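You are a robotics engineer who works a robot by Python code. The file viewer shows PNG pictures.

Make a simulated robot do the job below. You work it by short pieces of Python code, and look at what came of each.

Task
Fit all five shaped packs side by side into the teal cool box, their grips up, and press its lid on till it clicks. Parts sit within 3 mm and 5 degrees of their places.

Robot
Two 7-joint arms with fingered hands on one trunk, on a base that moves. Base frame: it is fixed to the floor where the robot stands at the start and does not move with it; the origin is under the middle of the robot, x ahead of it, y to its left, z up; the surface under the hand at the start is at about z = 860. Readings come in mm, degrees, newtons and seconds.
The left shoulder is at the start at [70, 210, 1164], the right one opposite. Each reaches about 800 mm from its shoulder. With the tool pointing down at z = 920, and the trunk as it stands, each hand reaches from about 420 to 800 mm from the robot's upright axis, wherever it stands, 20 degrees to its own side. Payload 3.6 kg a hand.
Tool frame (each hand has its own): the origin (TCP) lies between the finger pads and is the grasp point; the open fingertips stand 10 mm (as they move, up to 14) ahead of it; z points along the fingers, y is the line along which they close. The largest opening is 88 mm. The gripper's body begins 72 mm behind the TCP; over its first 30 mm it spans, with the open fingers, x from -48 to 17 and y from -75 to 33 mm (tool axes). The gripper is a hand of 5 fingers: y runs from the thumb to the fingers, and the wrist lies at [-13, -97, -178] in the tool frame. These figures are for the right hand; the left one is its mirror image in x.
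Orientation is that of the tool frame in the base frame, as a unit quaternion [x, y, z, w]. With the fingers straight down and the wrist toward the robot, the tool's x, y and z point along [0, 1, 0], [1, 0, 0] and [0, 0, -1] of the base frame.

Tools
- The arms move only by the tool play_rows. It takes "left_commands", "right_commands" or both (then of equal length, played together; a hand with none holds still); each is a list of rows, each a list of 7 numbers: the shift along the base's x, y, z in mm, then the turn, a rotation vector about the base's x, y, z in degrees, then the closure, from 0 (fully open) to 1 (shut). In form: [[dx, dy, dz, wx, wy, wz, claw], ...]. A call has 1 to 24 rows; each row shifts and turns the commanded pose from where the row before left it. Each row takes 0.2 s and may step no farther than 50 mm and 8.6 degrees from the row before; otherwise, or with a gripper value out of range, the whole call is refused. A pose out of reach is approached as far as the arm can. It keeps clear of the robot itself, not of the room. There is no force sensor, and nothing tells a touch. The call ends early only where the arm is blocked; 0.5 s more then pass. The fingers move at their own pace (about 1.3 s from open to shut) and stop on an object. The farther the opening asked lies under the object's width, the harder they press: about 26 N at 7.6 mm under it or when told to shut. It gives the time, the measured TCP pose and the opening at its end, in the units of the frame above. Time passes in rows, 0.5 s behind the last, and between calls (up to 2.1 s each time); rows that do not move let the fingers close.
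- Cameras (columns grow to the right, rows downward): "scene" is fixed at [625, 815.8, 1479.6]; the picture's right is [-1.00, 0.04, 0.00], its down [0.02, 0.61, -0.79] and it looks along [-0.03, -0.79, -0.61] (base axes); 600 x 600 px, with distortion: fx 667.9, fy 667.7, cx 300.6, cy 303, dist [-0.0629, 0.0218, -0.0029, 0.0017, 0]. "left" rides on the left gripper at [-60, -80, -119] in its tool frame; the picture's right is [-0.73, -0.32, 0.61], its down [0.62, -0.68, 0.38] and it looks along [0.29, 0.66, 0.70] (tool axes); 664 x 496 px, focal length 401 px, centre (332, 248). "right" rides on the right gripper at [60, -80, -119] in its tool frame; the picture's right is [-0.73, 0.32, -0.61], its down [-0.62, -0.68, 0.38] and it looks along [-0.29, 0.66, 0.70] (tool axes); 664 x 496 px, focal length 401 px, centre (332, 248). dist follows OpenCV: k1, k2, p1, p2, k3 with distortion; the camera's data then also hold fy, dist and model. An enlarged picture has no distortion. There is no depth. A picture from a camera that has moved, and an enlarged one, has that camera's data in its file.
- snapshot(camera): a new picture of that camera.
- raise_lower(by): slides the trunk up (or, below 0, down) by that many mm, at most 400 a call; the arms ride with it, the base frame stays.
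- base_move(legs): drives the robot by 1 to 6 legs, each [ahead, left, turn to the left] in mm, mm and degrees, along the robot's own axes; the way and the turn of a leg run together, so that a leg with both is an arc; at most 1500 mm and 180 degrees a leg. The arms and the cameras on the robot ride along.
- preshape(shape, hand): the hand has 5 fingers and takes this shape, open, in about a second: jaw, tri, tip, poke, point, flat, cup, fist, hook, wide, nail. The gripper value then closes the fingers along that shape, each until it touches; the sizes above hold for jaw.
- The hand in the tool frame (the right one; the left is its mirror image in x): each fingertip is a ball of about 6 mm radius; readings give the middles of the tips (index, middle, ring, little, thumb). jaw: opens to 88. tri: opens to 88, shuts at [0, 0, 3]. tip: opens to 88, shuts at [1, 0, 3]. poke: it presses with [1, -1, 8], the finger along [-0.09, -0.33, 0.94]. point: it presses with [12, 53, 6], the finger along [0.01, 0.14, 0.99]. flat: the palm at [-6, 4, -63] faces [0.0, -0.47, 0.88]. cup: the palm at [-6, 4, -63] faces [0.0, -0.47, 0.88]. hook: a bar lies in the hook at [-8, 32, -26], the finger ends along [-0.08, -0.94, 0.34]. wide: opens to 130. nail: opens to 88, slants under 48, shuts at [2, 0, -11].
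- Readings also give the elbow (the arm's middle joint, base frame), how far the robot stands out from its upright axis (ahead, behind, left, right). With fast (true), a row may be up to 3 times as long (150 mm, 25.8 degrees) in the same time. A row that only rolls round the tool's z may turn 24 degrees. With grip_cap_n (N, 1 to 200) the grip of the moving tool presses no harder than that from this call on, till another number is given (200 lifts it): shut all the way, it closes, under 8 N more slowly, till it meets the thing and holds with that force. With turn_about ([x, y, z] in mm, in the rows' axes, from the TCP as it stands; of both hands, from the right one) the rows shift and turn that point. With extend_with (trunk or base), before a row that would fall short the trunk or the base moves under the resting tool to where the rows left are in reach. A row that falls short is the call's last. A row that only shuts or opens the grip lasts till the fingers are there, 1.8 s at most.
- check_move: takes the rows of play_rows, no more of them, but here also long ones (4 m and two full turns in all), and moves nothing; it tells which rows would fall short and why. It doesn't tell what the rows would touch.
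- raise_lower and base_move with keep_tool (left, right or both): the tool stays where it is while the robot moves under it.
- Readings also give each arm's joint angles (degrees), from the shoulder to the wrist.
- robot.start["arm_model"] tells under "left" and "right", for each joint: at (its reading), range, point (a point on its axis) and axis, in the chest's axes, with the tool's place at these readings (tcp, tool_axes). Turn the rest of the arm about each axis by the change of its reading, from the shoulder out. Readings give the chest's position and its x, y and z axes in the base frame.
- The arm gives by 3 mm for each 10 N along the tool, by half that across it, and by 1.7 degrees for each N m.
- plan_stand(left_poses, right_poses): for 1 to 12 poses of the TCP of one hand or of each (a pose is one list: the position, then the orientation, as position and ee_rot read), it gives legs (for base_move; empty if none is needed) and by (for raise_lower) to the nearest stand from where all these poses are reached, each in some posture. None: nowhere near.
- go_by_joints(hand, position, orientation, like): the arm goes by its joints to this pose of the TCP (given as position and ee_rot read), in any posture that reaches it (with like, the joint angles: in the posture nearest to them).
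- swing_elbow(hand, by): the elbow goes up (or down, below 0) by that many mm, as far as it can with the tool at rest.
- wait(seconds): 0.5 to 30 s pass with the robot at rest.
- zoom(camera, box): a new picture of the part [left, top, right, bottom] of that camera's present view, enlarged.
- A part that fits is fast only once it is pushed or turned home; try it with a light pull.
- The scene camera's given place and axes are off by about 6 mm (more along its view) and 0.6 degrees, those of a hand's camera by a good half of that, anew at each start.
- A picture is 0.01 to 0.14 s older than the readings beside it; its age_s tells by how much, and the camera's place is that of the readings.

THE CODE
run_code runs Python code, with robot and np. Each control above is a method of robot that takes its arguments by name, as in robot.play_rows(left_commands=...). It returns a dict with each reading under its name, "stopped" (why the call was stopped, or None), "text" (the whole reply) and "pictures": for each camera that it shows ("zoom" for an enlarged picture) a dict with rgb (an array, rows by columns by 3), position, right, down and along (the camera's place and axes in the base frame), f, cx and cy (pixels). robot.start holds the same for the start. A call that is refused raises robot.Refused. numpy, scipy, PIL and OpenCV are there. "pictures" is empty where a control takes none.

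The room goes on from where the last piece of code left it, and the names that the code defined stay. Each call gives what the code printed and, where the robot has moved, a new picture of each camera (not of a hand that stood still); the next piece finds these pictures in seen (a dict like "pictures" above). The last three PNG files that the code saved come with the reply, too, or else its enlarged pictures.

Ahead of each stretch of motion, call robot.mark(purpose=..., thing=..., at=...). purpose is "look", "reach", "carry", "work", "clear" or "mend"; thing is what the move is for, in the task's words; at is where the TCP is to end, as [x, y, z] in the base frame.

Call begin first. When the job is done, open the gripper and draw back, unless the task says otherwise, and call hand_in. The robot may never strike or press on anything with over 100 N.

Request:
begin()

```text
The code runs in /workdir/runs/start0.
t: 0.0
left_position: [442.1, 382.2, 1200.9]
left_ee_rot: [0.707, 0.707, -0.001, -0.001]
left_opening: 87.5
left_shape: jaw
left_fingertips: [[-5.1, 48.5, 2.1], [8.8, 49.9, 2.9], [23.4, 50.5, 0.2], [36.2, 47.8, -16.4], [0.2, -49.7, 1.2]]
left_joint angles: [7.3, 111.8, 18.6, 109.5, 104.1, -72.0, 26.3]
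left_elbow: [80.8, 495.1, 1292.4]
right_position: [578.9, -97.2, 1072.2]
right_ee_rot: [0.707, 0.707, -0.001, 0.0]
right_opening: 87.7
right_shape: jaw
right_fingertips: [[5.4, 49.3, 1.7], [-8.5, 49.5, 2.7], [-23.0, 49.3, -0.2], [-35.4, 48.2, -15.7], [-0.6, -49.6, 0.7]]
right_joint angles: [109.4, 34.4, -99.6, 100.1, -108.4, 73.8, -110.5]
right_elbow: [324.0, -358.1, 1246.7]
trunk travel left (down, up): [-700.0, 240.0]
robot x, y, heading: [-1.4, -0.7, 0.2]
stands out: [642.0, 267.0, 567.0, 426.0]
chest position: [3.7, 0.9, 1163.8]
chest axes: [[1.0, 0.0, -0.0024], [0.0, 1.0, -0.0009], [0.0024, 0.0009, 1.0]]
at 0 s; pictures: scene, right, left
```

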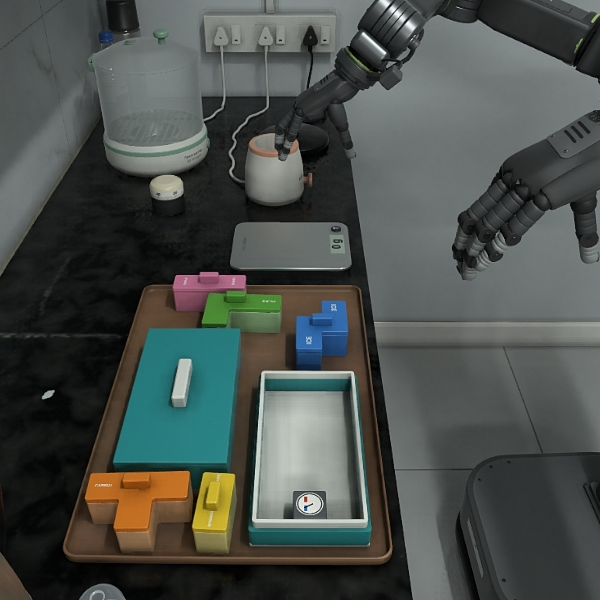

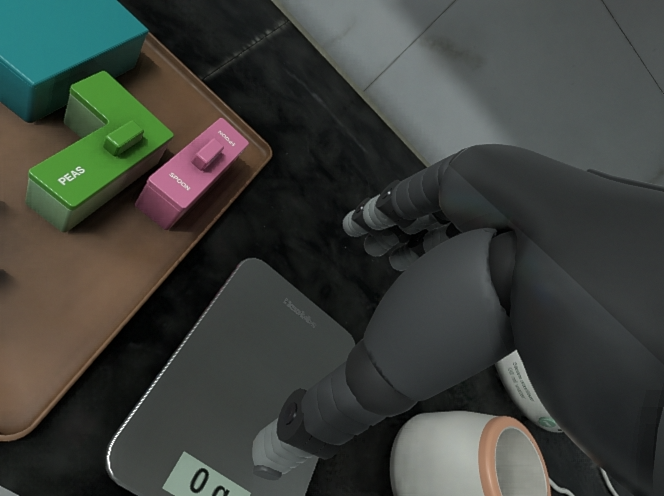

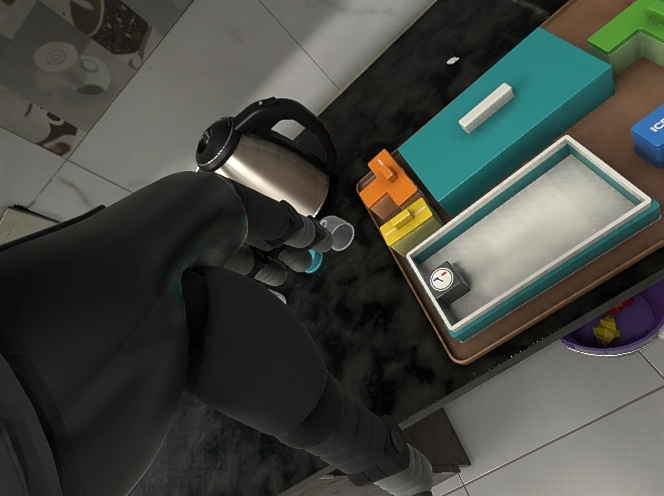

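```python
import numpy as np, cv2
from PIL import Image
print(robot.start.keys())
for k,v in robot.start['pictures'].items():
    print(k,{a:(b if a!='rgb' else b.shape) for a,b in v.items()})
print(robot.start['arm_model'])
Z={}
def zoom(cam,box,name):
    r=robot.zoom(camera=cam,box=box)
    p=r['pictures']['zoom']
    Z[name]=p
    print(name,{a:(b if a!='rgb' else b.shape) for a,b in p.items()})
    Image.fromarray(p['rgb']).save(name+'.png')
    return p
zoom('scene',[50,250,400,600],'s_all')
zoom('scene',[160,255,360,385],'s_top')
zoom('scene',[70,440,250,570],'s_bl')
```

```text
dict_keys(['stopped', 'text', 't', 'left_position', 'left_ee_rot', 'left_opening', 'left_shape', 'left_fingertips', 'left_joint angles', 'left_elbow', 'right_position', 'right_ee_rot', 'right_opening', 'right_shape', 'right_fingertips', 'right_joint angles', 'right_elbow', 'trunk travel left (down, up)', 'robot x, y, heading', 'stands out', 'chest position', 'chest axes', 'pictures', 'arm_model'])
scene {'position': array([ 625. ,  815.8, 1479.6]), 'right': array([-0.9993,  0.0367,  0.    ]), 'down': array([ 0.0225,  0.6129, -0.7899]), 'along': array([-0.029 , -0.7893, -0.6133]), 'f': 667.9, 'cx': 300.6, 'cy': 303.0, 'fy': 667.7, 'dist': array([-0.0629,  0.0218, -0.0029,  0.0017,  0.    ]), 'model': 'radial', 'age_s': 0.052, 'rgb': (600, 600, 3)}
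right {'position': array([ 498.2,  -37.6, 1191.8]), 'right': array([ 0.3238, -0.7251,  0.6077]), 'down': array([-0.6814, -0.6244, -0.382 ]), 'along': array([ 0.6565, -0.2904, -0.6962]), 'f': 400.6, 'cx': 332.0, 'cy': 248.0, 'age_s': 0.051, 'rgb': (496, 664, 3)}
left {'position': array([ 363.5,  321.5, 1321.3]), 'right': array([-0.322 , -0.7263, -0.6073]), 'down': array([-0.6814,  0.6231, -0.3839]), 'along': array([ 0.6573,  0.2902, -0.6955]), 'f': 400.6, 'cx': 332.0, 'cy': 248.0, 'age_s': 0.028, 'rgb': (496, 664, 3)}
{'left': {'at': [7.28, 111.79, 18.59, 109.47, 104.12, -71.99, 26.32], 'range': [[-66.0, 170.0], [-23.0, 147.0], [-147.0, 147.0], [2.0, 144.0], [-164.0, 164.0], [-81.0, 81.0], [-172.0, 172.0]], 'point': [[67.2, 141.3, 0.4], [67.2, 209.2, 0.5], [62.8, 294.6, 34.5], [78.7, 490.5, 125.8], [166.9, 475.6, 165.0], [338.4, 392.1, 218.3], [371.7, 392.2, 174.5]], 'axis': [[0.0, -1.0, -0.0009], [0.9916, -0.0001, 0.1291], [0.0479, -0.9282, -0.3689], [0.4297, 0.3526, -0.8313], [-0.8661, 0.4213, -0.269], [-0.3525, -0.8964, -0.2688], [-0.6048, -0.001, 0.7964]], 'slides': [False, False, False, False, False, False, False], 'tcp': [435.9, 379.7, 40.8], 'tool_axes': [[-0.0006, 1.0, 0.0008], [1.0, 0.0006, 0.0038], [0.0037, 0.0008, -1.0]]}, 'right': {'at': [109.41, 34.45, -99.57, 100.05, -108.44, 73.79, -110.51], 'range': [[-66.0, 170.0], [-23.0, 147.0], [-147.0, 147.0], [2.0, 144.0], [-164.0, 164.0], [-81.0, 81.0], [-172.0, 172.0]], 'point': [[67.2, -143.4, 0.2], [67.2, -211.4, 0.1], [138.7, -263.4, 25.5], [322.5, -361.3, 85.5], [388.4, -289.6, 91.8], [474.9, -111.5, 88.3], [508.2, -111.4, 44.5]], 'axis': [[0.0, -1.0, -0.0009], [0.3345, 0.0009, -0.9424], [0.7771, -0.5659, 0.2753], [-0.2412, 0.1363, 0.9609], [0.4367, 0.8994, -0.0179], [-0.7459, 0.3508, -0.5662], [0.6049, 0.0008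, -0.7963]], 'slides': [False, False, False, False, False, False, False], 'tcp': [572.5, -98.7, -89.2], 'tool_axes': [[0.0, 1.0, 0.001], [1.0, 0.0, 0.0038], [0.0038, 0.001, -1.0]]}}
s_all {'position': array([ 625. ,  815.8, 1479.6]), 'right': array([-0.9993,  0.0367,  0.    ]), 'down': array([ 0.0225,  0.6129, -0.7899]), 'along': array([-0.029 , -0.7893, -0.6133]), 'f': 1118.5, 'cx': 430.8, 'cy': 89.1, 'age_s': 0.052, 'rgb': (600, 600, 3)}
s_top {'position': array([ 625. ,  815.8, 1479.6]), 'right': array([-0.9993,  0.0367,  0.    ]), 'down': array([ 0.0225,  0.6129, -0.7899]), 'along': array([-0.029 , -0.7893, -0.6133]), 'f': 1995.5, 'cx': 422.3, 'cy': 248.4, 'age_s': 0.052, 'rgb': (600, 600, 3)}
s_bl {'position': array([ 625. ,  815.8, 1479.6]), 'right': array([-0.9993,  0.0367,  0.    ]), 'down': array([ 0.0225,  0.6129, -0.7899]), 'along': array([-0.029 , -0.7893, -0.6133]), 'f': 2168.9, 'cx': 765.1, 'cy': -367.2, 'age_s': 0.052, 'rgb': (600, 600, 3)}
at 0 s; pictures: s_all.png, s_top.png, s_bl.png
```

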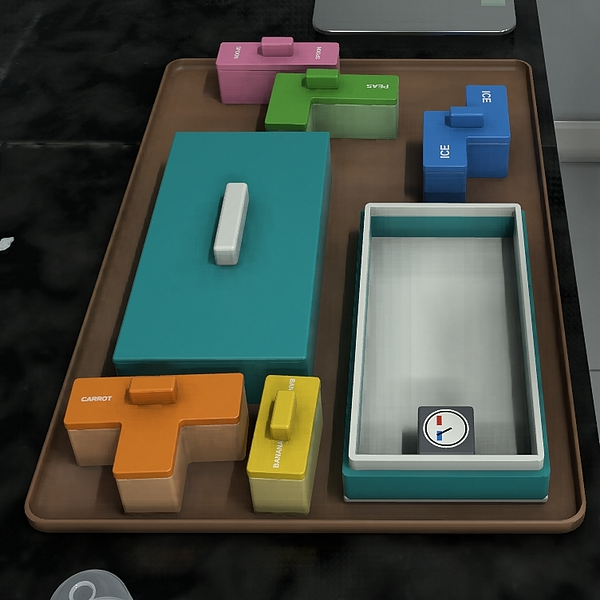

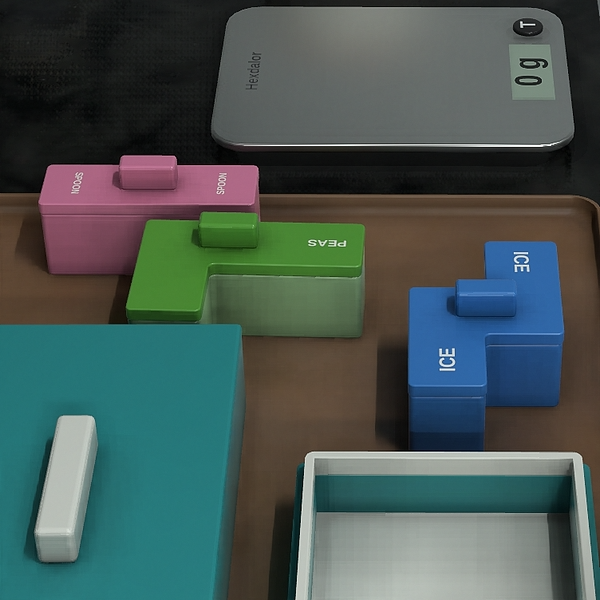

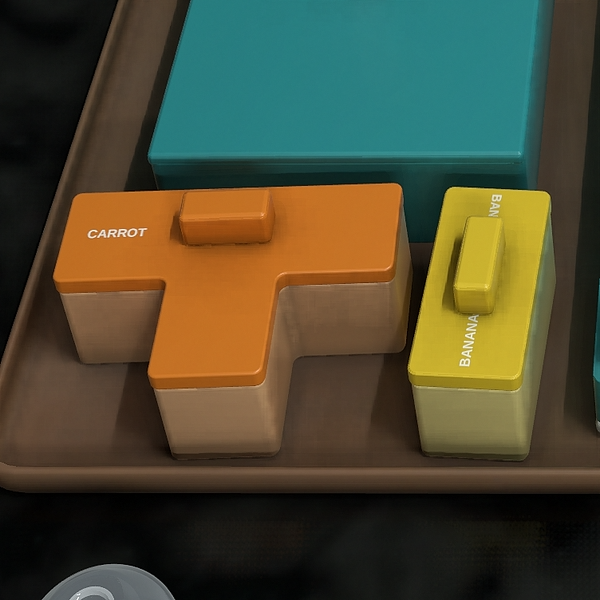

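```python
zoom('scene',[225,360,405,560],'s_box')
zoom('left',[390,120,664,380],'l_box')
zoom('right',[10,50,270,250],'r_packs')
```

```text
s_box {'position': array([ 625. ,  815.8, 1479.6]), 'right': array([-0.9993,  0.0367,  0.    ]), 'down': array([ 0.0225,  0.6129, -0.7899]), 'along': array([-0.029 , -0.7893, -0.6133]), 'f': 1968.0, 'cx': 257.5, 'cy': -168.2, 'age_s': 0.052, 'rgb': (600, 600, 3)}
l_box {'position': array([ 363.5,  321.5, 1321.3]), 'right': array([-0.322 , -0.7263, -0.6073]), 'down': array([-0.6814,  0.6231, -0.3839]), 'along': array([ 0.6573,  0.2902, -0.6955]), 'f': 764.1, 'cx': 30.6, 'cy': 244.2, 'age_s': 0.028, 'rgb': (496, 664, 3)}
r_packs {'position': array([ 498.2,  -37.6, 1191.8]), 'right': array([ 0.3238, -0.7251,  0.6077]), 'down': array([-0.6814, -0.6244, -0.382 ]), 'along': array([ 0.6565, -0.2904, -0.6962]), 'f': 993.4, 'cx': 808.2, 'cy': 491.0, 'age_s': 0.051, 'rgb': (496, 664, 3)}
at 0 s; pictures: s_box.png, l_box.png, r_packs.png
```

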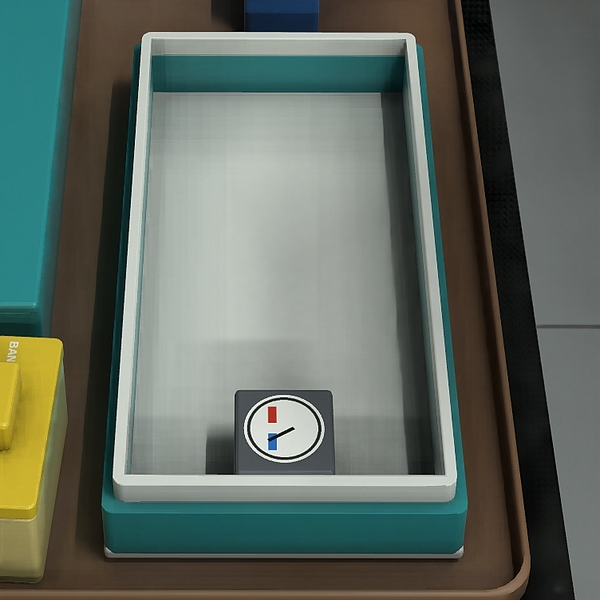

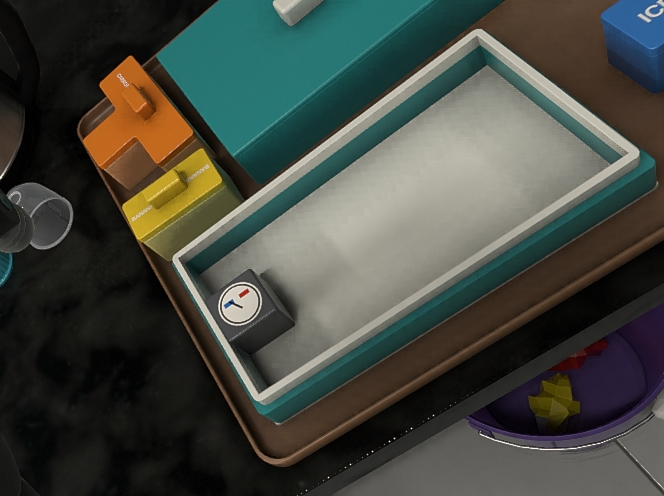

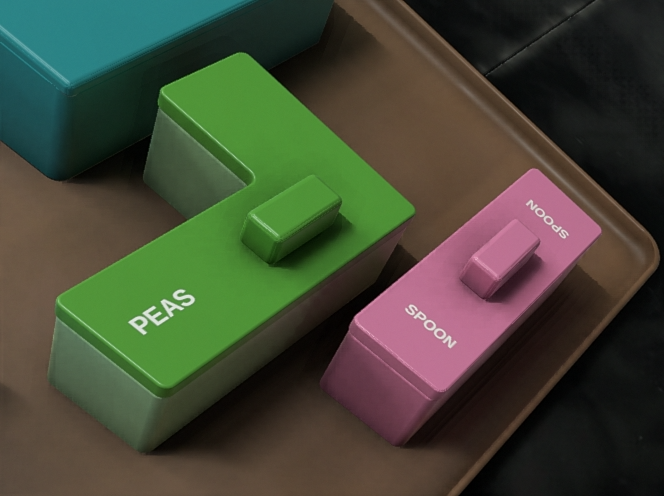

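```python
zoom('left',[340,130,480,270],'l_packs')
zoom('left',[390,10,630,220],'l_lid')
zoom('scene',[100,315,260,485],'s_lid')
```

```text
l_packs {'position': array([ 363.5,  321.5, 1321.3]), 'right': array([-0.322 , -0.7263, -0.6073]), 'down': array([-0.6814,  0.6231, -0.3839]), 'along': array([ 0.6573,  0.2902, -0.6955]), 'f': 1419.1, 'cx': 55.7, 'cy': 418.1, 'age_s': 0.028, 'rgb': (496, 664, 3)}
l_lid {'position': array([ 363.5,  321.5, 1321.3]), 'right': array([-0.322 , -0.7263, -0.6073]), 'down': array([-0.6814,  0.6231, -0.3839]), 'along': array([ 0.6573,  0.2902, -0.6955]), 'f': 946.1, 'cx': -88.4, 'cy': 562.1, 'age_s': 0.028, 'rgb': (496, 664, 3)}
s_lid {'position': array([ 625. ,  815.8, 1479.6]), 'right': array([-0.9993,  0.0367,  0.    ]), 'down': array([ 0.0225,  0.6129, -0.7899]), 'along': array([-0.029 , -0.7893, -0.6133]), 'f': 2319.8, 'cx': 723.6, 'cy': -41.8, 'age_s': 0.052, 'rgb': (600, 600, 3)}
at 0 s; pictures: l_packs.png, l_lid.png, s_lid.png
```

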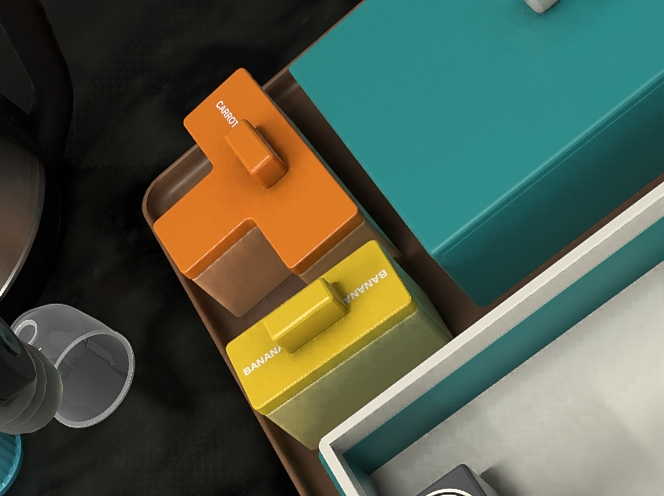

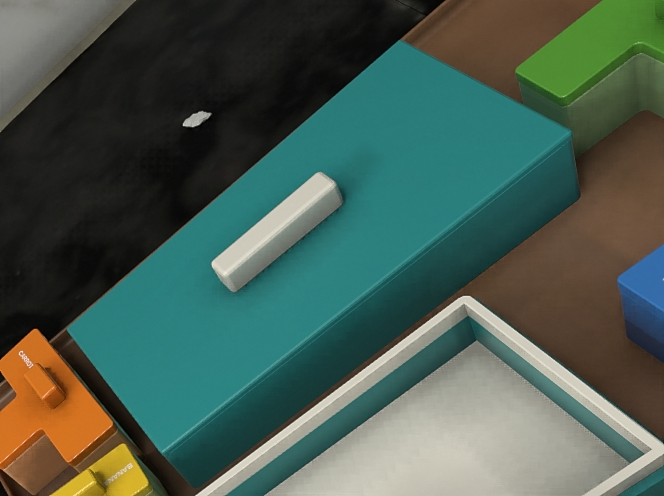

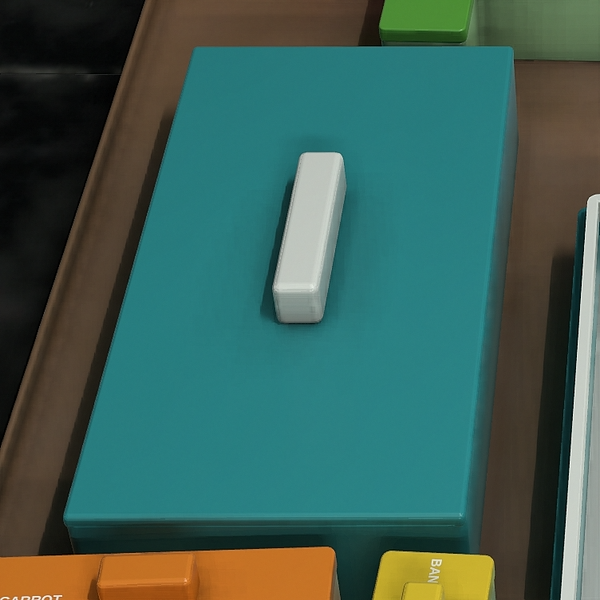

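```python
def ray(p,u,v):
    if 'dist' in p:
        K=np.array([[p['f'],0,p['cx']],[0,p['fy'],p['cy']],[0,0,1]])
        x,y=cv2.undistortPoints(np.array([[[u,v]]],float),K,np.array(p['dist']))[0,0]
    else:
        x,y=(u-p['cx'])/p['f'],(v-p['cy'])/p['f']
    d=p['right']*x+p['down']*y+p['along']
    return np.array(p['position'],float),d/np.linalg.norm(d)
def onz(p,u,v,z):
    o,d=ray(p,u,v); return o+d*(z-o[2])/d[2]
def tri(*obs):
    A=np.zeros((3,3));b=np.zeros(3);R=[]
    for p,u,v in obs:
        o,d=ray(p,u,v);M=np.eye(3)-np.outer(d,d);A+=M;b+=M@o;R.append((o,M))
    X=np.linalg.solve(A,b)
    return X,[round(float(np.linalg.norm(M@(X-o))),1) for o,M in R]
def proj(p,X):
    X=np.atleast_2d(X)-p['position']
    x=X@p['right']/(X@p['along']);y=X@p['down']/(X@p['along'])
    if 'dist' in p:
        k1,k2,p1,p2,k3=p['dist'];r2=x*x+y*y;s=1+k1*r2+k2*r2**2+k3*r2**3
        x,y=x*s+2*p1*x*y+p2*(r2+2*x*x),y*s+p1*(r2+2*y*y)+2*p2*x*y
        return np.c_[x*p['f']+p['cx'],y*p['fy']+p['cy']]
    return np.c_[x*p['f']+p['cx'],y*p['f']+p['cy']]
np.set_printoptions(precision=1,suppress=True)
print('box inner')
for a,b in [((152,39),(477,37)),((406,40),(628,153)),((125,474),(181,262)),((445,475),(264,393))]:
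    print(tri((Z['s_box'],*a),(Z['l_box'],*b)))
print('floor')
for a,b in [((153,93),(486,66))]:
    print(tri((Z['s_box'],*a),(Z['l_box'],*b)))
print('lid top')
for a,b in [((192,46),(401,41)),((514,46),(571,129)),((64,519),(67,329)),((467,518),(163,452))]:
    print(tri((Z['s_lid'],*a),(Z['l_lid'],*b)))
print('orange')
for a,b in [((73,193),(243,66)),((403,182),(363,213)),((51,280),(182,120)),((148,377),(152,227)),((267,374),(189,270)),((396,267),(296,271))]:
    print(tri((Z['s_bl'],*a),(Z['l_packs'],*b)))
print('yellow')
for a,b in [((446,186),(375,238)),((551,191),(417,306)),((408,373),(224,344)),((523,378),(260,411))]:
    print(tri((Z['s_bl'],*a),(Z['l_packs'],*b)))
print('green')
for a,b in [((146,219),(417,207)),((365,224),(163,392)),((363,265),(54,300)),((126,309),(243,51)),((201,311),(158,90))]:
    print(tri((Z['s_top'],*a),(Z['r_packs'],*b)))
print('pink')
for a,b in [((48,164),(603,226)),((259,165),(440,394)),((258,205),(352,318)),((39,204),(535,167))]:
    print(tri((Z['s_top'],*a),(Z['r_packs'],*b)))
```

```text
box inner
(array([653.3, 189.5, 889.1]), [8.8, 8.8])
(array([543.8, 191.7, 886.1]), [9.1, 9.1])
(array([660.6, 409.3, 888.7]), [6.2, 6.2])
(array([551. , 411.5, 885.6]), [7.4, 7.4])
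floor
(array([654.3, 189.7, 856.4]), [9.1, 9.1])
lid top
(array([812.9, 101.6, 896.9]), [8.9, 8.9])
(array([687.2, 105.6, 897.6]), [10.4, 10.4])
(array([819.7, 336.2, 898.1]), [8.2, 8.2])
(array([694.4, 339.2, 896.6]), [8.9, 8.9])
orange
(array([841.8, 350.1, 897.5]), [7.7, 7.7])
(array([733.5, 349. , 895.7]), [7.5, 7.5])
(array([841.2, 384.9, 898.5]), [7.8, 7.8])
(array([803.8, 421.5, 898.1]), [7.3, 7.3])
(array([769.6, 419.1, 896.2]), [9.1, 9.1])
(array([732.8, 382.7, 895.8]), [7.6, 7.6])
yellow
(array([719.3, 351.3, 896.2]), [7.7, 7.7])
(array([684. , 354.2, 894.2]), [6.8, 6.8])
(array([725.6, 422.3, 897.6]), [8.1, 8.1])
(array([690.5, 424.5, 895.3]), [7.7, 7.7])
green
(array([740.4,  26.6, 898.4]), [11.9, 11.9])
(array([633.3,  33.2, 893.3]), [10.0, 10.0])
(array([635.2,  68. , 895.2]), [10.4, 10.4])
(array([744.3,  97.2, 898.6]), [11.2, 11.2])
(array([710.1,  99.9, 897.8]), [11.2, 11.2])
pink
(array([793.1, -22.8, 900.1]), [12.9, 12.9])
(array([687.1, -20.9, 894.9]), [11.8, 11.8])
(array([687.4,  14.6, 896.1]), [12.7, 12.7])
(array([794.1,  10.3, 898.8]), [12.7, 12.7])
at 0 s; pictures: none, as the robot has not moved
```

```python
from scipy.spatial.transform import Rotation as Rot
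S0=robot.start
def toolT(r,h):
    return np.array(r[h+'_position'],float),Rot.from_quat(r[h+'_ee_rot']).as_matrix()
for h in ['left','right']:
    p,R=toolT(S0,h)
    T=np.array(S0[h+'_fingertips'])@R.T+p
    print(h,T,proj(S0['pictures']['scene'],T))
def showtips(name,r,h):
    p,R=toolT(r,h)
    T=np.array(r[h+'_fingertips'])@R.T+p
    im=Z[name]['rgb'].copy()
    for X,uv in zip(T,proj(Z[name],T)):
        rad=6*Z[name]['f']/((X-Z[name]['position'])@Z[name]['along'])
        cv2.circle(im,(int(uv[0]*16),int(uv[1]*16)),int(rad*16),(255,0,0),1,cv2.LINE_AA,4)
    Image.fromarray(im).save(name+'.png')
zoom('scene',[265,85,365,185],'s_rt');showtips('s_rt',S0,'right')
zoom('scene',[440,160,600,320],'s_lt');showtips('s_lt',S0,'left')
zoom('right',[230,180,480,496],'r_rt');showtips('r_rt',S0,'right')
```

```text
left [[ 490.6  377.1 1198.7]
 [ 492.   391.  1197.9]
 [ 492.6  405.6 1200.6]
 [ 489.9  418.4 1217.2]
 [ 392.4  382.4 1199.8]] [[451.4 239.1]
 [453.4 249.8]
 [457.3 257.5]
 [468.2 248.2]
 [576.3 239.2]]
right [[ 628.2  -91.8 1070.4]
 [ 628.4 -105.7 1069.4]
 [ 628.2 -120.2 1072.4]
 [ 627.1 -132.6 1087.9]
 [ 529.3  -97.8 1071.6]] [[275.5 142.4]
 [275.3 139.1]
 [275.4 133.2]
 [275.8 119.9]
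 [343.2 138.9]]
s_rt {'position': array([ 625. ,  815.8, 1479.6]), 'right': array([-1.,  0.,  0.]), 'down': array([ 0. ,  0.6, -0.8]), 'along': array([-0. , -0.8, -0.6]), 'f': 3973.0, 'cx': 214.7, 'cy': 1302.3, 'age_s': 0.052, 'rgb': (600, 600, 3)}
s_lt {'position': array([ 625. ,  815.8, 1479.6]), 'right': array([-1.,  0.,  0.]), 'down': array([ 0. ,  0.6, -0.8]), 'along': array([-0. , -0.8, -0.6]), 'f': 2458.0, 'cx': -514.0, 'cy': 533.0, 'age_s': 0.052, 'rgb': (600, 600, 3)}
r_rt {'position': array([ 498.2,  -37.6, 1191.8]), 'right': array([ 0.3, -0.7,  0.6]), 'down': array([-0.7, -0.6, -0.4]), 'along': array([ 0.7, -0.3, -0.7]), 'f': 628.7, 'cx': 295.9, 'cy': 106.7, 'age_s': 0.051, 'rgb': (496, 664, 3)}
at 0 s; pictures: s_rt.png, s_lt.png, r_rt.png
```

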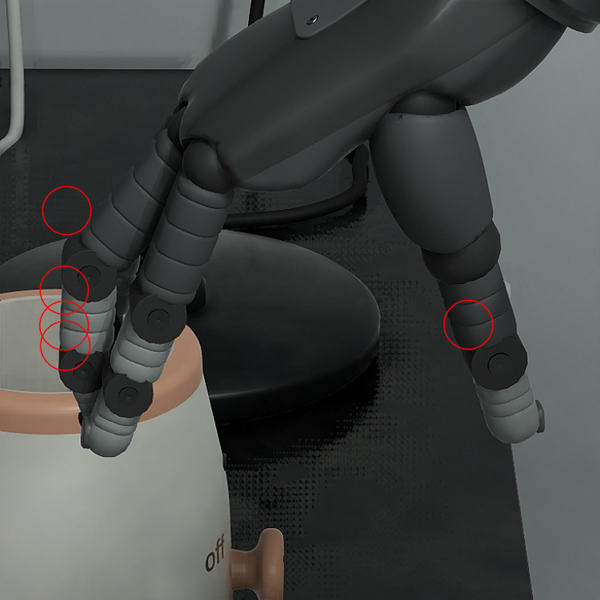

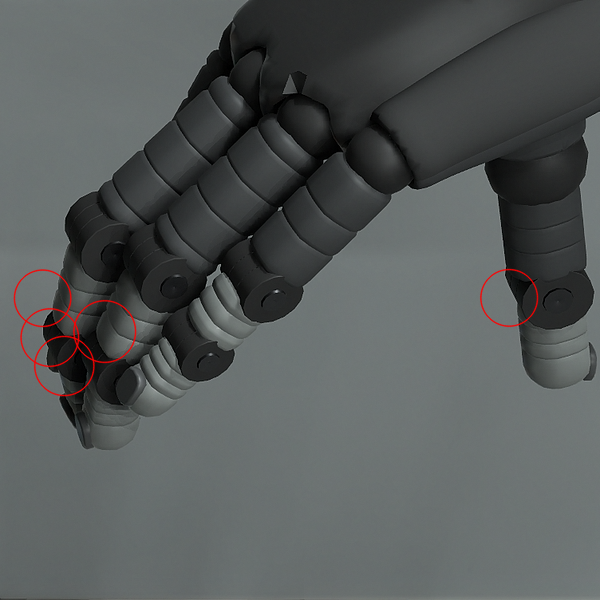

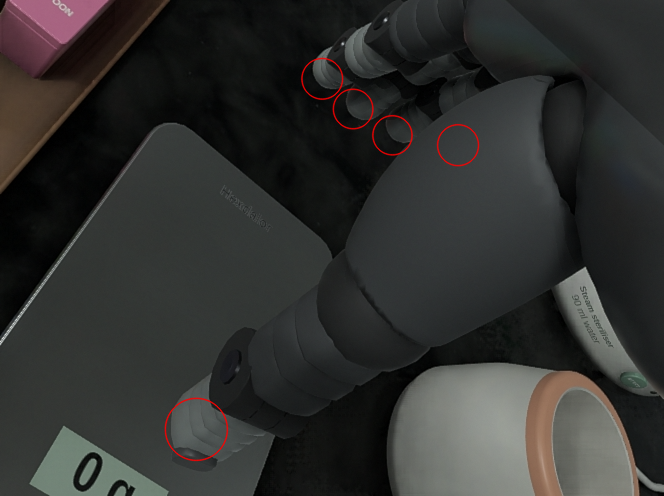

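```python
np.set_printoptions(precision=2,suppress=True)
zoom('scene',[235,465,335,565],'sb1')
zoom('scene',[295,465,395,565],'sb2')
zoom('scene',[265,290,365,390],'sb3')
```

```text
sb1 {'position': array([ 625. ,  815.8, 1479.6]), 'right': array([-1.  ,  0.04,  0.  ]), 'down': array([ 0.02,  0.61, -0.79]), 'along': array([-0.03, -0.79, -0.61]), 'f': 3899.8, 'cx': 393.4, 'cy': -952.0, 'age_s': 0.052, 'rgb': (600, 600, 3)}
sb2 {'position': array([ 625. ,  815.8, 1479.6]), 'right': array([-1.  ,  0.04,  0.  ]), 'down': array([ 0.02,  0.61, -0.79]), 'along': array([-0.03, -0.79, -0.61]), 'f': 3902.9, 'cx': 38.4, 'cy': -952.8, 'age_s': 0.052, 'rgb': (600, 600, 3)}
sb3 {'position': array([ 625. ,  815.8, 1479.6]), 'right': array([-1.  ,  0.04,  0.  ]), 'down': array([ 0.02,  0.61, -0.79]), 'along': array([-0.03, -0.79, -0.61]), 'f': 3995.8, 'cx': 214.0, 'cy': 77.8, 'age_s': 0.052, 'rgb': (600, 600, 3)}
at 0 s; pictures: sb1.png, sb2.png, sb3.png
```

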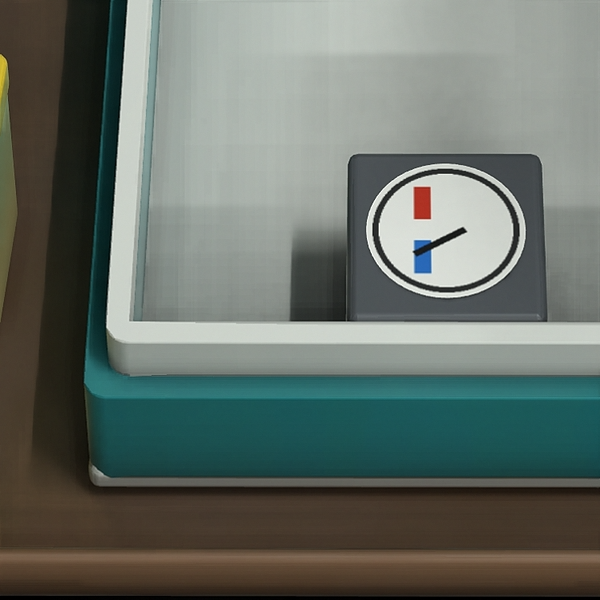

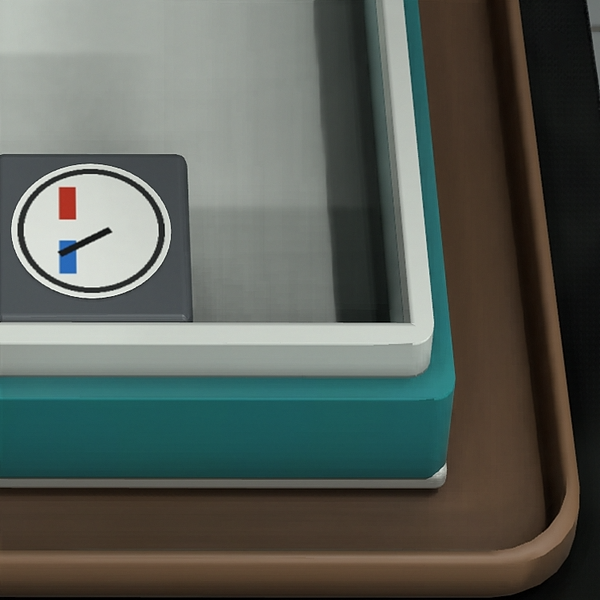

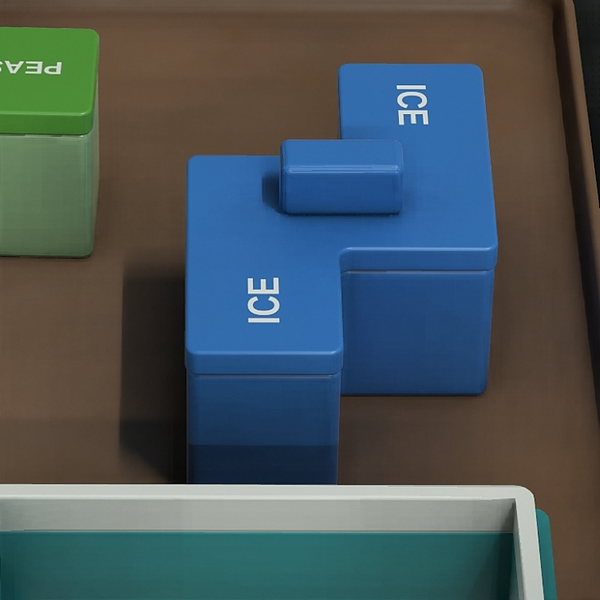

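```python
from scipy.optimize import least_squares
def corr(p,c):
    q=dict(p);Rc=np.c_[p['right'],p['down'],p['along']]
    U,_,Vt=np.linalg.svd(Rc);Rc=U@Vt
    q['position']=np.array(p['position'],float)+Rc@c[:3]
    R2=Rc@Rot.from_rotvec(np.radians(c[3:6])).as_matrix()
    q['right'],q['down'],q['along']=R2.T
    return q
pairs=[]
for a,b in [((152,39),(477,37)),((406,40),(628,153)),((125,474),(181,262)),((445,475),(264,393))]: pairs.append(('rim','s_box',a,'l_box',b))
for a,b in [((192,46),(401,41)),((514,46),(571,129)),((64,519),(67,329)),((467,518),(163,452))]: pairs.append(('lid','s_lid',a,'l_lid',b))
for a,b in [((73,193),(243,66)),((403,182),(363,213)),((51,280),(182,120)),((148,377),(152,227)),((267,374),(189,270)),((396,267),(296,271))]: pairs.append(('pk','s_bl',a,'l_packs',b))
for a,b in [((446,186),(375,238)),((551,191),(417,306)),((408,373),(224,344)),((523,378),(260,411))]: pairs.append(('pk','s_bl',a,'l_packs',b))
for a,b in [((146,219),(417,207)),((365,224),(163,392)),((363,265),(54,300)),((126,309),(243,51)),((201,311),(158,90)),((48,164),(603,226)),((259,165),(440,394)),((258,205),(352,318)),((39,204),(535,167))]: pairs.append(('pk','s_top',a,'r_packs',b))
CI={'s':0,'l':6,'r':12}
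def tipsW(r,h):
    p,R=toolT(r,h);return np.array(r[h+'_fingertips'])@R.T+p
TL,TR=tipsW(S0,'left'),tipsW(S0,'right')
tips=[('s_rt',TR[0],(108,432)),('s_rt',TR[4],(513,417)),('s_lt',TL[2],(112,422)),('s_lt',TL[3],(157,392)),('s_lt',TL[4],(551,359)),('r_rt',TR[0],(333,70)),('r_rt',TR[1],(363,100)),('r_rt',TR[2],(404,124)),('r_rt',TR[4],(199,428))]
def res(x):
    r=list(x[:18]/np.array([6,6,8,.6,.6,.6]+[3.5,3.5,3.5,.35,.35,.35]*2))
    zs=dict(rim=x[18],lid=x[19],pk=x[20])
    for k,n1,a,n2,b in pairs:
        p1=corr(Z[n1],x[CI[n1[0]]:][:6]);p2=corr(Z[n2],x[CI[n2[0]]:][:6])
        r+=list((onz(p1,*a,zs[k])-onz(p2,*b,zs[k]))[:2]/0.8)
    for n,X,uv in tips:
        p=corr(Z[n],x[CI[n[0]]:][:6]);d=(X-p['position'])@p['along']
        r+=list((proj(p,X)[0]-uv)*d/p['f']/1.0)
    return np.array(r)
x0=np.r_[np.zeros(18),886,897,897]
s=least_squares(res,x0);x=s.x
print(x[:18].reshape(3,6),x[18:]);print(s.fun)
print(np.sqrt(np.diag(np.linalg.inv(s.jac.T@s.jac))))
zs=dict(rim=x[18],lid=x[19],pk=x[20])
for k,n1,a,n2,b in pairs:
    print(k,onz(corr(Z[n1],x[:6]),*a,zs[k]))
C0=x[:18].copy()
```

```text
[[-7.5  -3.26  1.72  1.   -0.15 -0.3 ]
 [-5.86 -1.55  1.43 -0.06  0.33 -0.02]
 [-1.54  2.05  2.61 -0.15 -0.33  0.05]] [902.41 909.17 908.41]
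[-1.25 -0.54  0.22  1.67 -0.25 -0.49 -1.67 -0.44  0.41 -0.16  0.93 -0.05
 -0.44  0.59  0.74 -0.44 -0.95  0.13 -0.02 -1.54 -0.75 -0.67  3.3  -1.82
  0.8   1.3   2.22 -0.47 -2.76  1.25 -0.46  0.3  -1.98  1.29  0.37 -0.14
  1.59 -0.55 -1.24 -0.63 -0.31 -0.99 -2.89  3.55  0.91  0.18  0.42 -0.76
  3.43 -0.9  -2.42 -0.17  0.06  1.    0.3  -1.37  1.48  0.26 -1.01 -0.58
  0.73  0.5  -0.38  0.89 -0.51 -1.91  0.83 -0.03 -2.68  0.99  0.63  1.16
  0.73 -0.55  0.06 -1.57 -0.41  1.09 -0.93  0.33  0.83  0.35 -0.57 -0.23
 -0.23 -0.01 -0.58  0.83  1.31 -0.97]
[2.31 1.32 3.34 0.11 0.14 0.14 2.02 1.63 1.45 0.2  0.17 0.13 0.93 0.9
 1.21 0.22 0.25 0.21 1.32 1.35 1.21]
rim [656.62 187.03 902.41]
rim [547.46 190.8  902.41]
rim [663.36 404.3  902.41]
rim [554.1  407.95 902.41]
lid [816.58 100.17 909.17]
lid [690.71 103.74 909.17]
lid [820.88 333.52 909.17]
lid [695.8  336.8  909.17]
pk [842.88 347.05 908.41]
pk [735.45 345.72 908.41]
pk [842.2  381.05 908.41]
pk [804.87 417.1  908.41]
pk [769.14 417.13 908.41]
pk [734.24 379.33 908.41]
pk [721.17 347.78 908.41]
pk [686.61 350.84 908.41]
pk [726.59 418.05 908.41]
pk [691.73 420.82 908.41]
pk [740.93  19.99 908.41]
pk [634.12  27.12 908.41]
pk [635.34  60.03 908.41]
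pk [744.54  90.36 908.41]
pk [709.99  92.81 908.41]
pk [794.34 -29.   908.41]
pk [687.4  -25.12 908.41]
pk [686.7    9.75 908.41]
pk [794.64   5.89 908.41]
at 0 s; pictures: none, as the robot has not moved
```

```python
lib=r'''
import numpy as np, cv2
from PIL import Image
from scipy.spatial.transform import Rotation as Rot
from scipy.optimize import least_squares
from scipy.ndimage import map_coordinates, gaussian_filter
# outlines in cell units (counter-clockwise), origin = cell (0,0) centre
CELLS=dict(green=[(0,0),(1,0),(2,0),(2,1)],orange=[(0,0),(1,0),(2,0),(1,1)],blue=[(0,0),(0,1),(1,1),(1,2)],pink=[(0,0),(1,0),(2,0)],yellow=[(0,0),(1,0)])
OUT=dict(green=[(-.5,-.5),(2.5,-.5),(2.5,1.5),(1.5,1.5),(1.5,.5),(-.5,.5)],
 orange=[(-.5,-.5),(2.5,-.5),(2.5,.5),(1.5,.5),(1.5,1.5),(.5,1.5),(.5,.5),(-.5,.5)],
 blue=[(-.5,-.5),(.5,-.5),(.5,.5),(1.5,.5),(1.5,2.5),(.5,2.5),(.5,1.5),(-.5,1.5)],
 pink=[(-.5,-.5),(2.5,-.5),(2.5,.5),(-.5,.5)],yellow=[(-.5,-.5),(1.5,-.5),(1.5,.5),(-.5,.5)])
REF=dict(green=(1.5,0),orange=(1,0),blue=(.5,1),pink=(1,0),yellow=(.5,0))  # object origin (near the grip)
def inset(P,c):
    P=np.array(P,float);n=len(P);Q=[]
    for i in range(n):
        a=P[i]-P[i-1];b=P[(i+1)%n]-P[i];a/=np.linalg.norm(a);b/=np.linalg.norm(b)
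        Q.append(P[i]+c*(np.array([-a[1],a[0]])+np.array([-b[1],b[0]])))
    return np.array(Q)
def rect(w,l,cx=0,cy=0): return np.array([(-w/2,-l/2),(w/2,-l/2),(w/2,l/2),(-w/2,l/2)])+[cx,cy]
# prism: (name, outline, z0, z1, top fillet, vertical fillet, flags)
def prisms(kind,G):
    if kind in OUT:
        O=(np.array(OUT[kind])-REF[kind])*G['a']
        gx,gy=G.get('gx_'+kind,0),G.get('gy_'+kind,0)
        return [('cap',inset(O,G['c']),-G['caph'],0,G['rf'],3,'tvb'),
                ('body',inset(O,G['c2']),-G['h'],-G['caph'],1,3,'vb'),
                ('grip',rect(G['gl'],G['gw'],gx,gy),0,G['gh'],2,2,'tvb')]
    if kind=='box':
        return [('rim',rect(G['rw'],G['rl']),-G['rh'],0,0,4,'T'),
                ('hole',rect(G['iw'],G['il'])[::-1],-G['dep'],0,0,0,'TB'),
                ('body',rect(G['bw'],G['bl']),-G['bh'],-G['rh'],0,4,'Tv'),
                ('therm',rect(G['tw'],G['tw'],G['tx'],G['ty']),-G['dep'],G['tz'],1.5,2,'tv')]
    if kind=='lid':
        return [('body',rect(G['lw'],G['ll']),-G['lh'],0,G['lrf'],3,'tvb'),
                ('handle',rect(G['hw'],G['hl']),0,G['hh'],2.5,2.5,'tvb')]
def solids(kind,G):
    B=[]
    if kind in OUT:
        for i,j in CELLS[kind]:
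            c=(np.array([i,j])-REF[kind])*G['a'];hh=G['a']/2
            lo=c-hh+[0 if (i-1,j) in CELLS[kind] else 1.8,0 if (i,j-1) in CELLS[kind] else 1.8]
            hi=c+hh-[0 if (i+1,j) in CELLS[kind] else 1.8,0 if (i,j+1) in CELLS[kind] else 1.8]
            B.append((np.r_[lo,-G['h']],np.r_[hi,-.6]))
        g=np.array([G.get('gx_'+kind,0),G.get('gy_'+kind,0)]);e=np.array([G['gl'],G['gw']])/2-.8
        B.append((np.r_[g-e,-1],np.r_[g+e,G['gh']-.8]))
    if kind=='box':
        for s in(-1,1):
            for (w,l,z0,z1) in ((G['rw'],G['rl'],-G['bh'],-.3),(G['bw'],G['bl'],-G['bh'],-G['rh']-.3)):
                a,b=sorted([s*(G['iw']/2+.3),s*(w/2-.3)]);B.append((np.array([a,-l/2+.3,z0]),np.array([b,l/2-.3,z1])))
                a,b=sorted([s*(G['il']/2+.3),s*(l/2-.3)]);B.append((np.array([-w/2+.3,a,z0]),np.array([w/2-.3,b,z1])))
        e=G['tw']/2-.7;B.append((np.array([G['tx']-e,G['ty']-e,-G['dep']]),np.array([G['tx']+e,G['ty']+e,G['tz']-.7])))
    if kind=='lid':
        B.append((np.array([-G['lw']/2+.7,-G['ll']/2+.7,-G['lh']]),np.array([G['lw']/2-.7,G['ll']/2-.7,-.7])))
        B.append((np.array([-G['hw']/2+1,-G['hl']/2+1,-1]),np.array([G['hw']/2-1,G['hl']/2-1,G['hh']-1])))
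    return B
def edges(kind,G):
    # each edge: id, A, B (on the fillet's axis), n1, n2 (face normals), r, always
    E=[];up=np.array([0,0,1.])
    for nm,O,z0,z1,rt,rv,fl in prisms(kind,G):
        n=len(O)
        for i in range(n):
            a,b=O[i],O[(i+1)%n];t=(b-a)/np.linalg.norm(b-a);nn=np.array([t[1],-t[0],0]);t3=np.r_[t,0]
            m=rv+1.5
            A=np.r_[a,0]+t3*m;B=np.r_[b,0]-t3*m
            if 't' in fl or 'T' in fl: E.append(((nm,'t',i),A+up*(z1-rt)-nn*rt,B+up*(z1-rt)-nn*rt,up,nn,rt,'T' in fl))
            if 'b' in fl or 'B' in fl: E.append(((nm,'b',i),A+up*z0,B+up*z0,-up,nn,0,False))
            if 'v' in fl:
                c=O[(i+2)%n];t2=(c-b)/np.linalg.norm(c-b);n2=np.array([t2[1],-t2[0],0])
                if t[0]*t2[1]-t[1]*t2[0]>0 and z1-z0>6:
                    P=np.r_[b,0]-rv*(nn+n2);E.append(((nm,'v',i),P+up*(z0+2.5),P+up*(z1-rt-1),nn,n2,rv,False))
    return E
def proj(p,X):
    X=np.atleast_2d(X)-p['position'];z=X@p['along']
    x=X@p['right']/z;y=X@p['down']/z
    if 'dist' in p:
        k1,k2,p1,p2,k3=p['dist'];r2=x*x+y*y;s=1+k1*r2+k2*r2**2+k3*r2**3
        x,y=x*s+2*p1*x*y+p2*(r2+2*x*x),y*s+p1*(r2+2*y*y)+2*p2*x*y
        return np.c_[x*p['f']+p['cx'],y*p['fy']+p['cy']]
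    return np.c_[x*p['f']+p['cx'],y*p['f']+p['cy']]
def edgepts(e,pose,cam,ts):
    _,A,B,n1,n2,r,al=e;R,t=pose
    X=(A+np.outer(ts,B-A))@R.T+t
    if r>0:
        d=R@(B-A);v=X-cam;m=np.cross(d,v);m/=np.linalg.norm(m,axis=1)[:,None]
        m*=np.sign(m@(R@(n1+n2)))[:,None];X=X+r*m
    return X
def occluded(X,cam,sol):
    o=np.zeros(len(X),bool)
    for (R,t),Bs in sol:
        Xl=(X-t)@R;cl=(cam-t)@R;d=cl-Xl;d=d/np.linalg.norm(d,axis=1)[:,None];d[np.abs(d)<1e-9]=1e-9
        for lo,hi in Bs:
            t0=(lo-Xl)/d;t1=(hi-Xl)/d
            tn=np.minimum(t0,t1).max(1);tf=np.maximum(t0,t1).min(1)
            o|=(tf>tn)&(tf>0.5)
    return o
def samples(p,objs,G,step=3.0,extra=None):
    # objs: {name:(kind,(R,t))}; returns visible silhouette samples
    cam=p['position'];H,W=p['rgb'].shape[:2];S=[]
    sol=[(pose,solids(k,G)) for k,pose in objs.values()]+(extra or [])
    for name,(k,pose) in objs.items():
        R,t=pose
        for ei,e in enumerate(edges(k,G)):
            mid=R@((e[1]+e[2])/2)+t;v=cam-mid;v/=np.linalg.norm(v)
            f1,f2=v@(R@e[3]),v@(R@e[4])
            if e[0][1]=='b':
                if f2<.15: continue
            elif not e[6]:
                if f1*f2>0 or min(abs(f1),abs(f2))<.03 or max(f1,f2)<.1: continue
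            L=np.linalg.norm(e[2]-e[1]);n=max(2,int(L/step)+1);ts=np.linspace(0,1,n)
            X=edgepts(e,pose,cam,ts)
            if ((X-cam)@p['along']).min()<30: continue
            uv=proj(p,X);X2=X+R@(e[2]-e[1])/L;tg=proj(p,X2)-uv;tg/=np.linalg.norm(tg,axis=1)[:,None]
            ok=(uv[:,0]>6)&(uv[:,0]<W-7)&(uv[:,1]>6)&(uv[:,1]<H-7)&~occluded(X,cam,sol)
            if ok.sum()<2: continue
            S.append(dict(obj=name,ei=ei,id=e[0],ts=ts[ok],X=X[ok],uv=uv[ok],tg=tg[ok],n=np.c_[-tg[ok,1],tg[ok,0]],sc=((X[ok]-cam)@p['along'])/p['f']))
    return S
def overlay(p,objs,G,fn=None,S=None,scale=1):
    im=p['rgb'].copy()
    if scale!=1: im=cv2.resize(im,None,fx=scale,fy=scale,interpolation=cv2.INTER_CUBIC)
    for s in (S if S is not None else samples(p,objs,G)):
        for uv in s['uv']: cv2.circle(im,tuple((((uv+.5)*scale-.5)*16).astype(int).tolist()),18,(255,0,0),-1,cv2.LINE_AA,4)
    if fn: Image.fromarray(im).save(fn)
    return im
'''
open('lib.py','w').write(lib);exec(lib)
G=dict(a=36,c=.7,c2=1.2,caph=6,h=44,rf=1.2,gl=26,gw=11,gh=12,rw=118,rl=226,rh=10,iw=109.5,il=217.5,dep=33,bw=126,bl=234,bh=36,tw=35,tx=0,ty=90,tz=-3,lw=126,ll=234,lh=45,lrf=1,hw=15,hl=66,hh=16)
def P4(x,y,z,yaw): return (Rot.from_euler('z',yaw,degrees=True).as_matrix(),np.array([x,y,z],float))
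init=dict(green=(706.5,40,908.4,-3),orange=(788.5,363,908.4,.7),blue=(588,125,908.4,0),pink=(740.7,-9.6,908.4,-2),yellow=(706.5,384.4,908.4,85.6),box=(605.4,297.5,902.4,-1.8),lid=(756,218.5,909.2,-1.3))
pc=corr(Z['sb3'],C0[:6])
print([onz(pc,*uv,908.4) for uv in [(340,64),(483,64),(497,250),(186,355),(342,355),(188,155)]])
objs={k:(k,P4(*v)) for k,v in init.items()}
overlay(corr(Z['s_all'],C0[:6]),objs,G,'o1.png',scale=2)
```

```text
[array([576.42,  43.02, 908.4 ]), array([542.07,  43.99, 908.4 ]), array([544.92, 114.45, 908.4 ]), array([616.17, 148.7 , 908.4 ]), array([582.04, 149.67, 908.4 ]), array([613.86,  77.54, 908.4 ])]
at 0 s; pictures: o1.png
```

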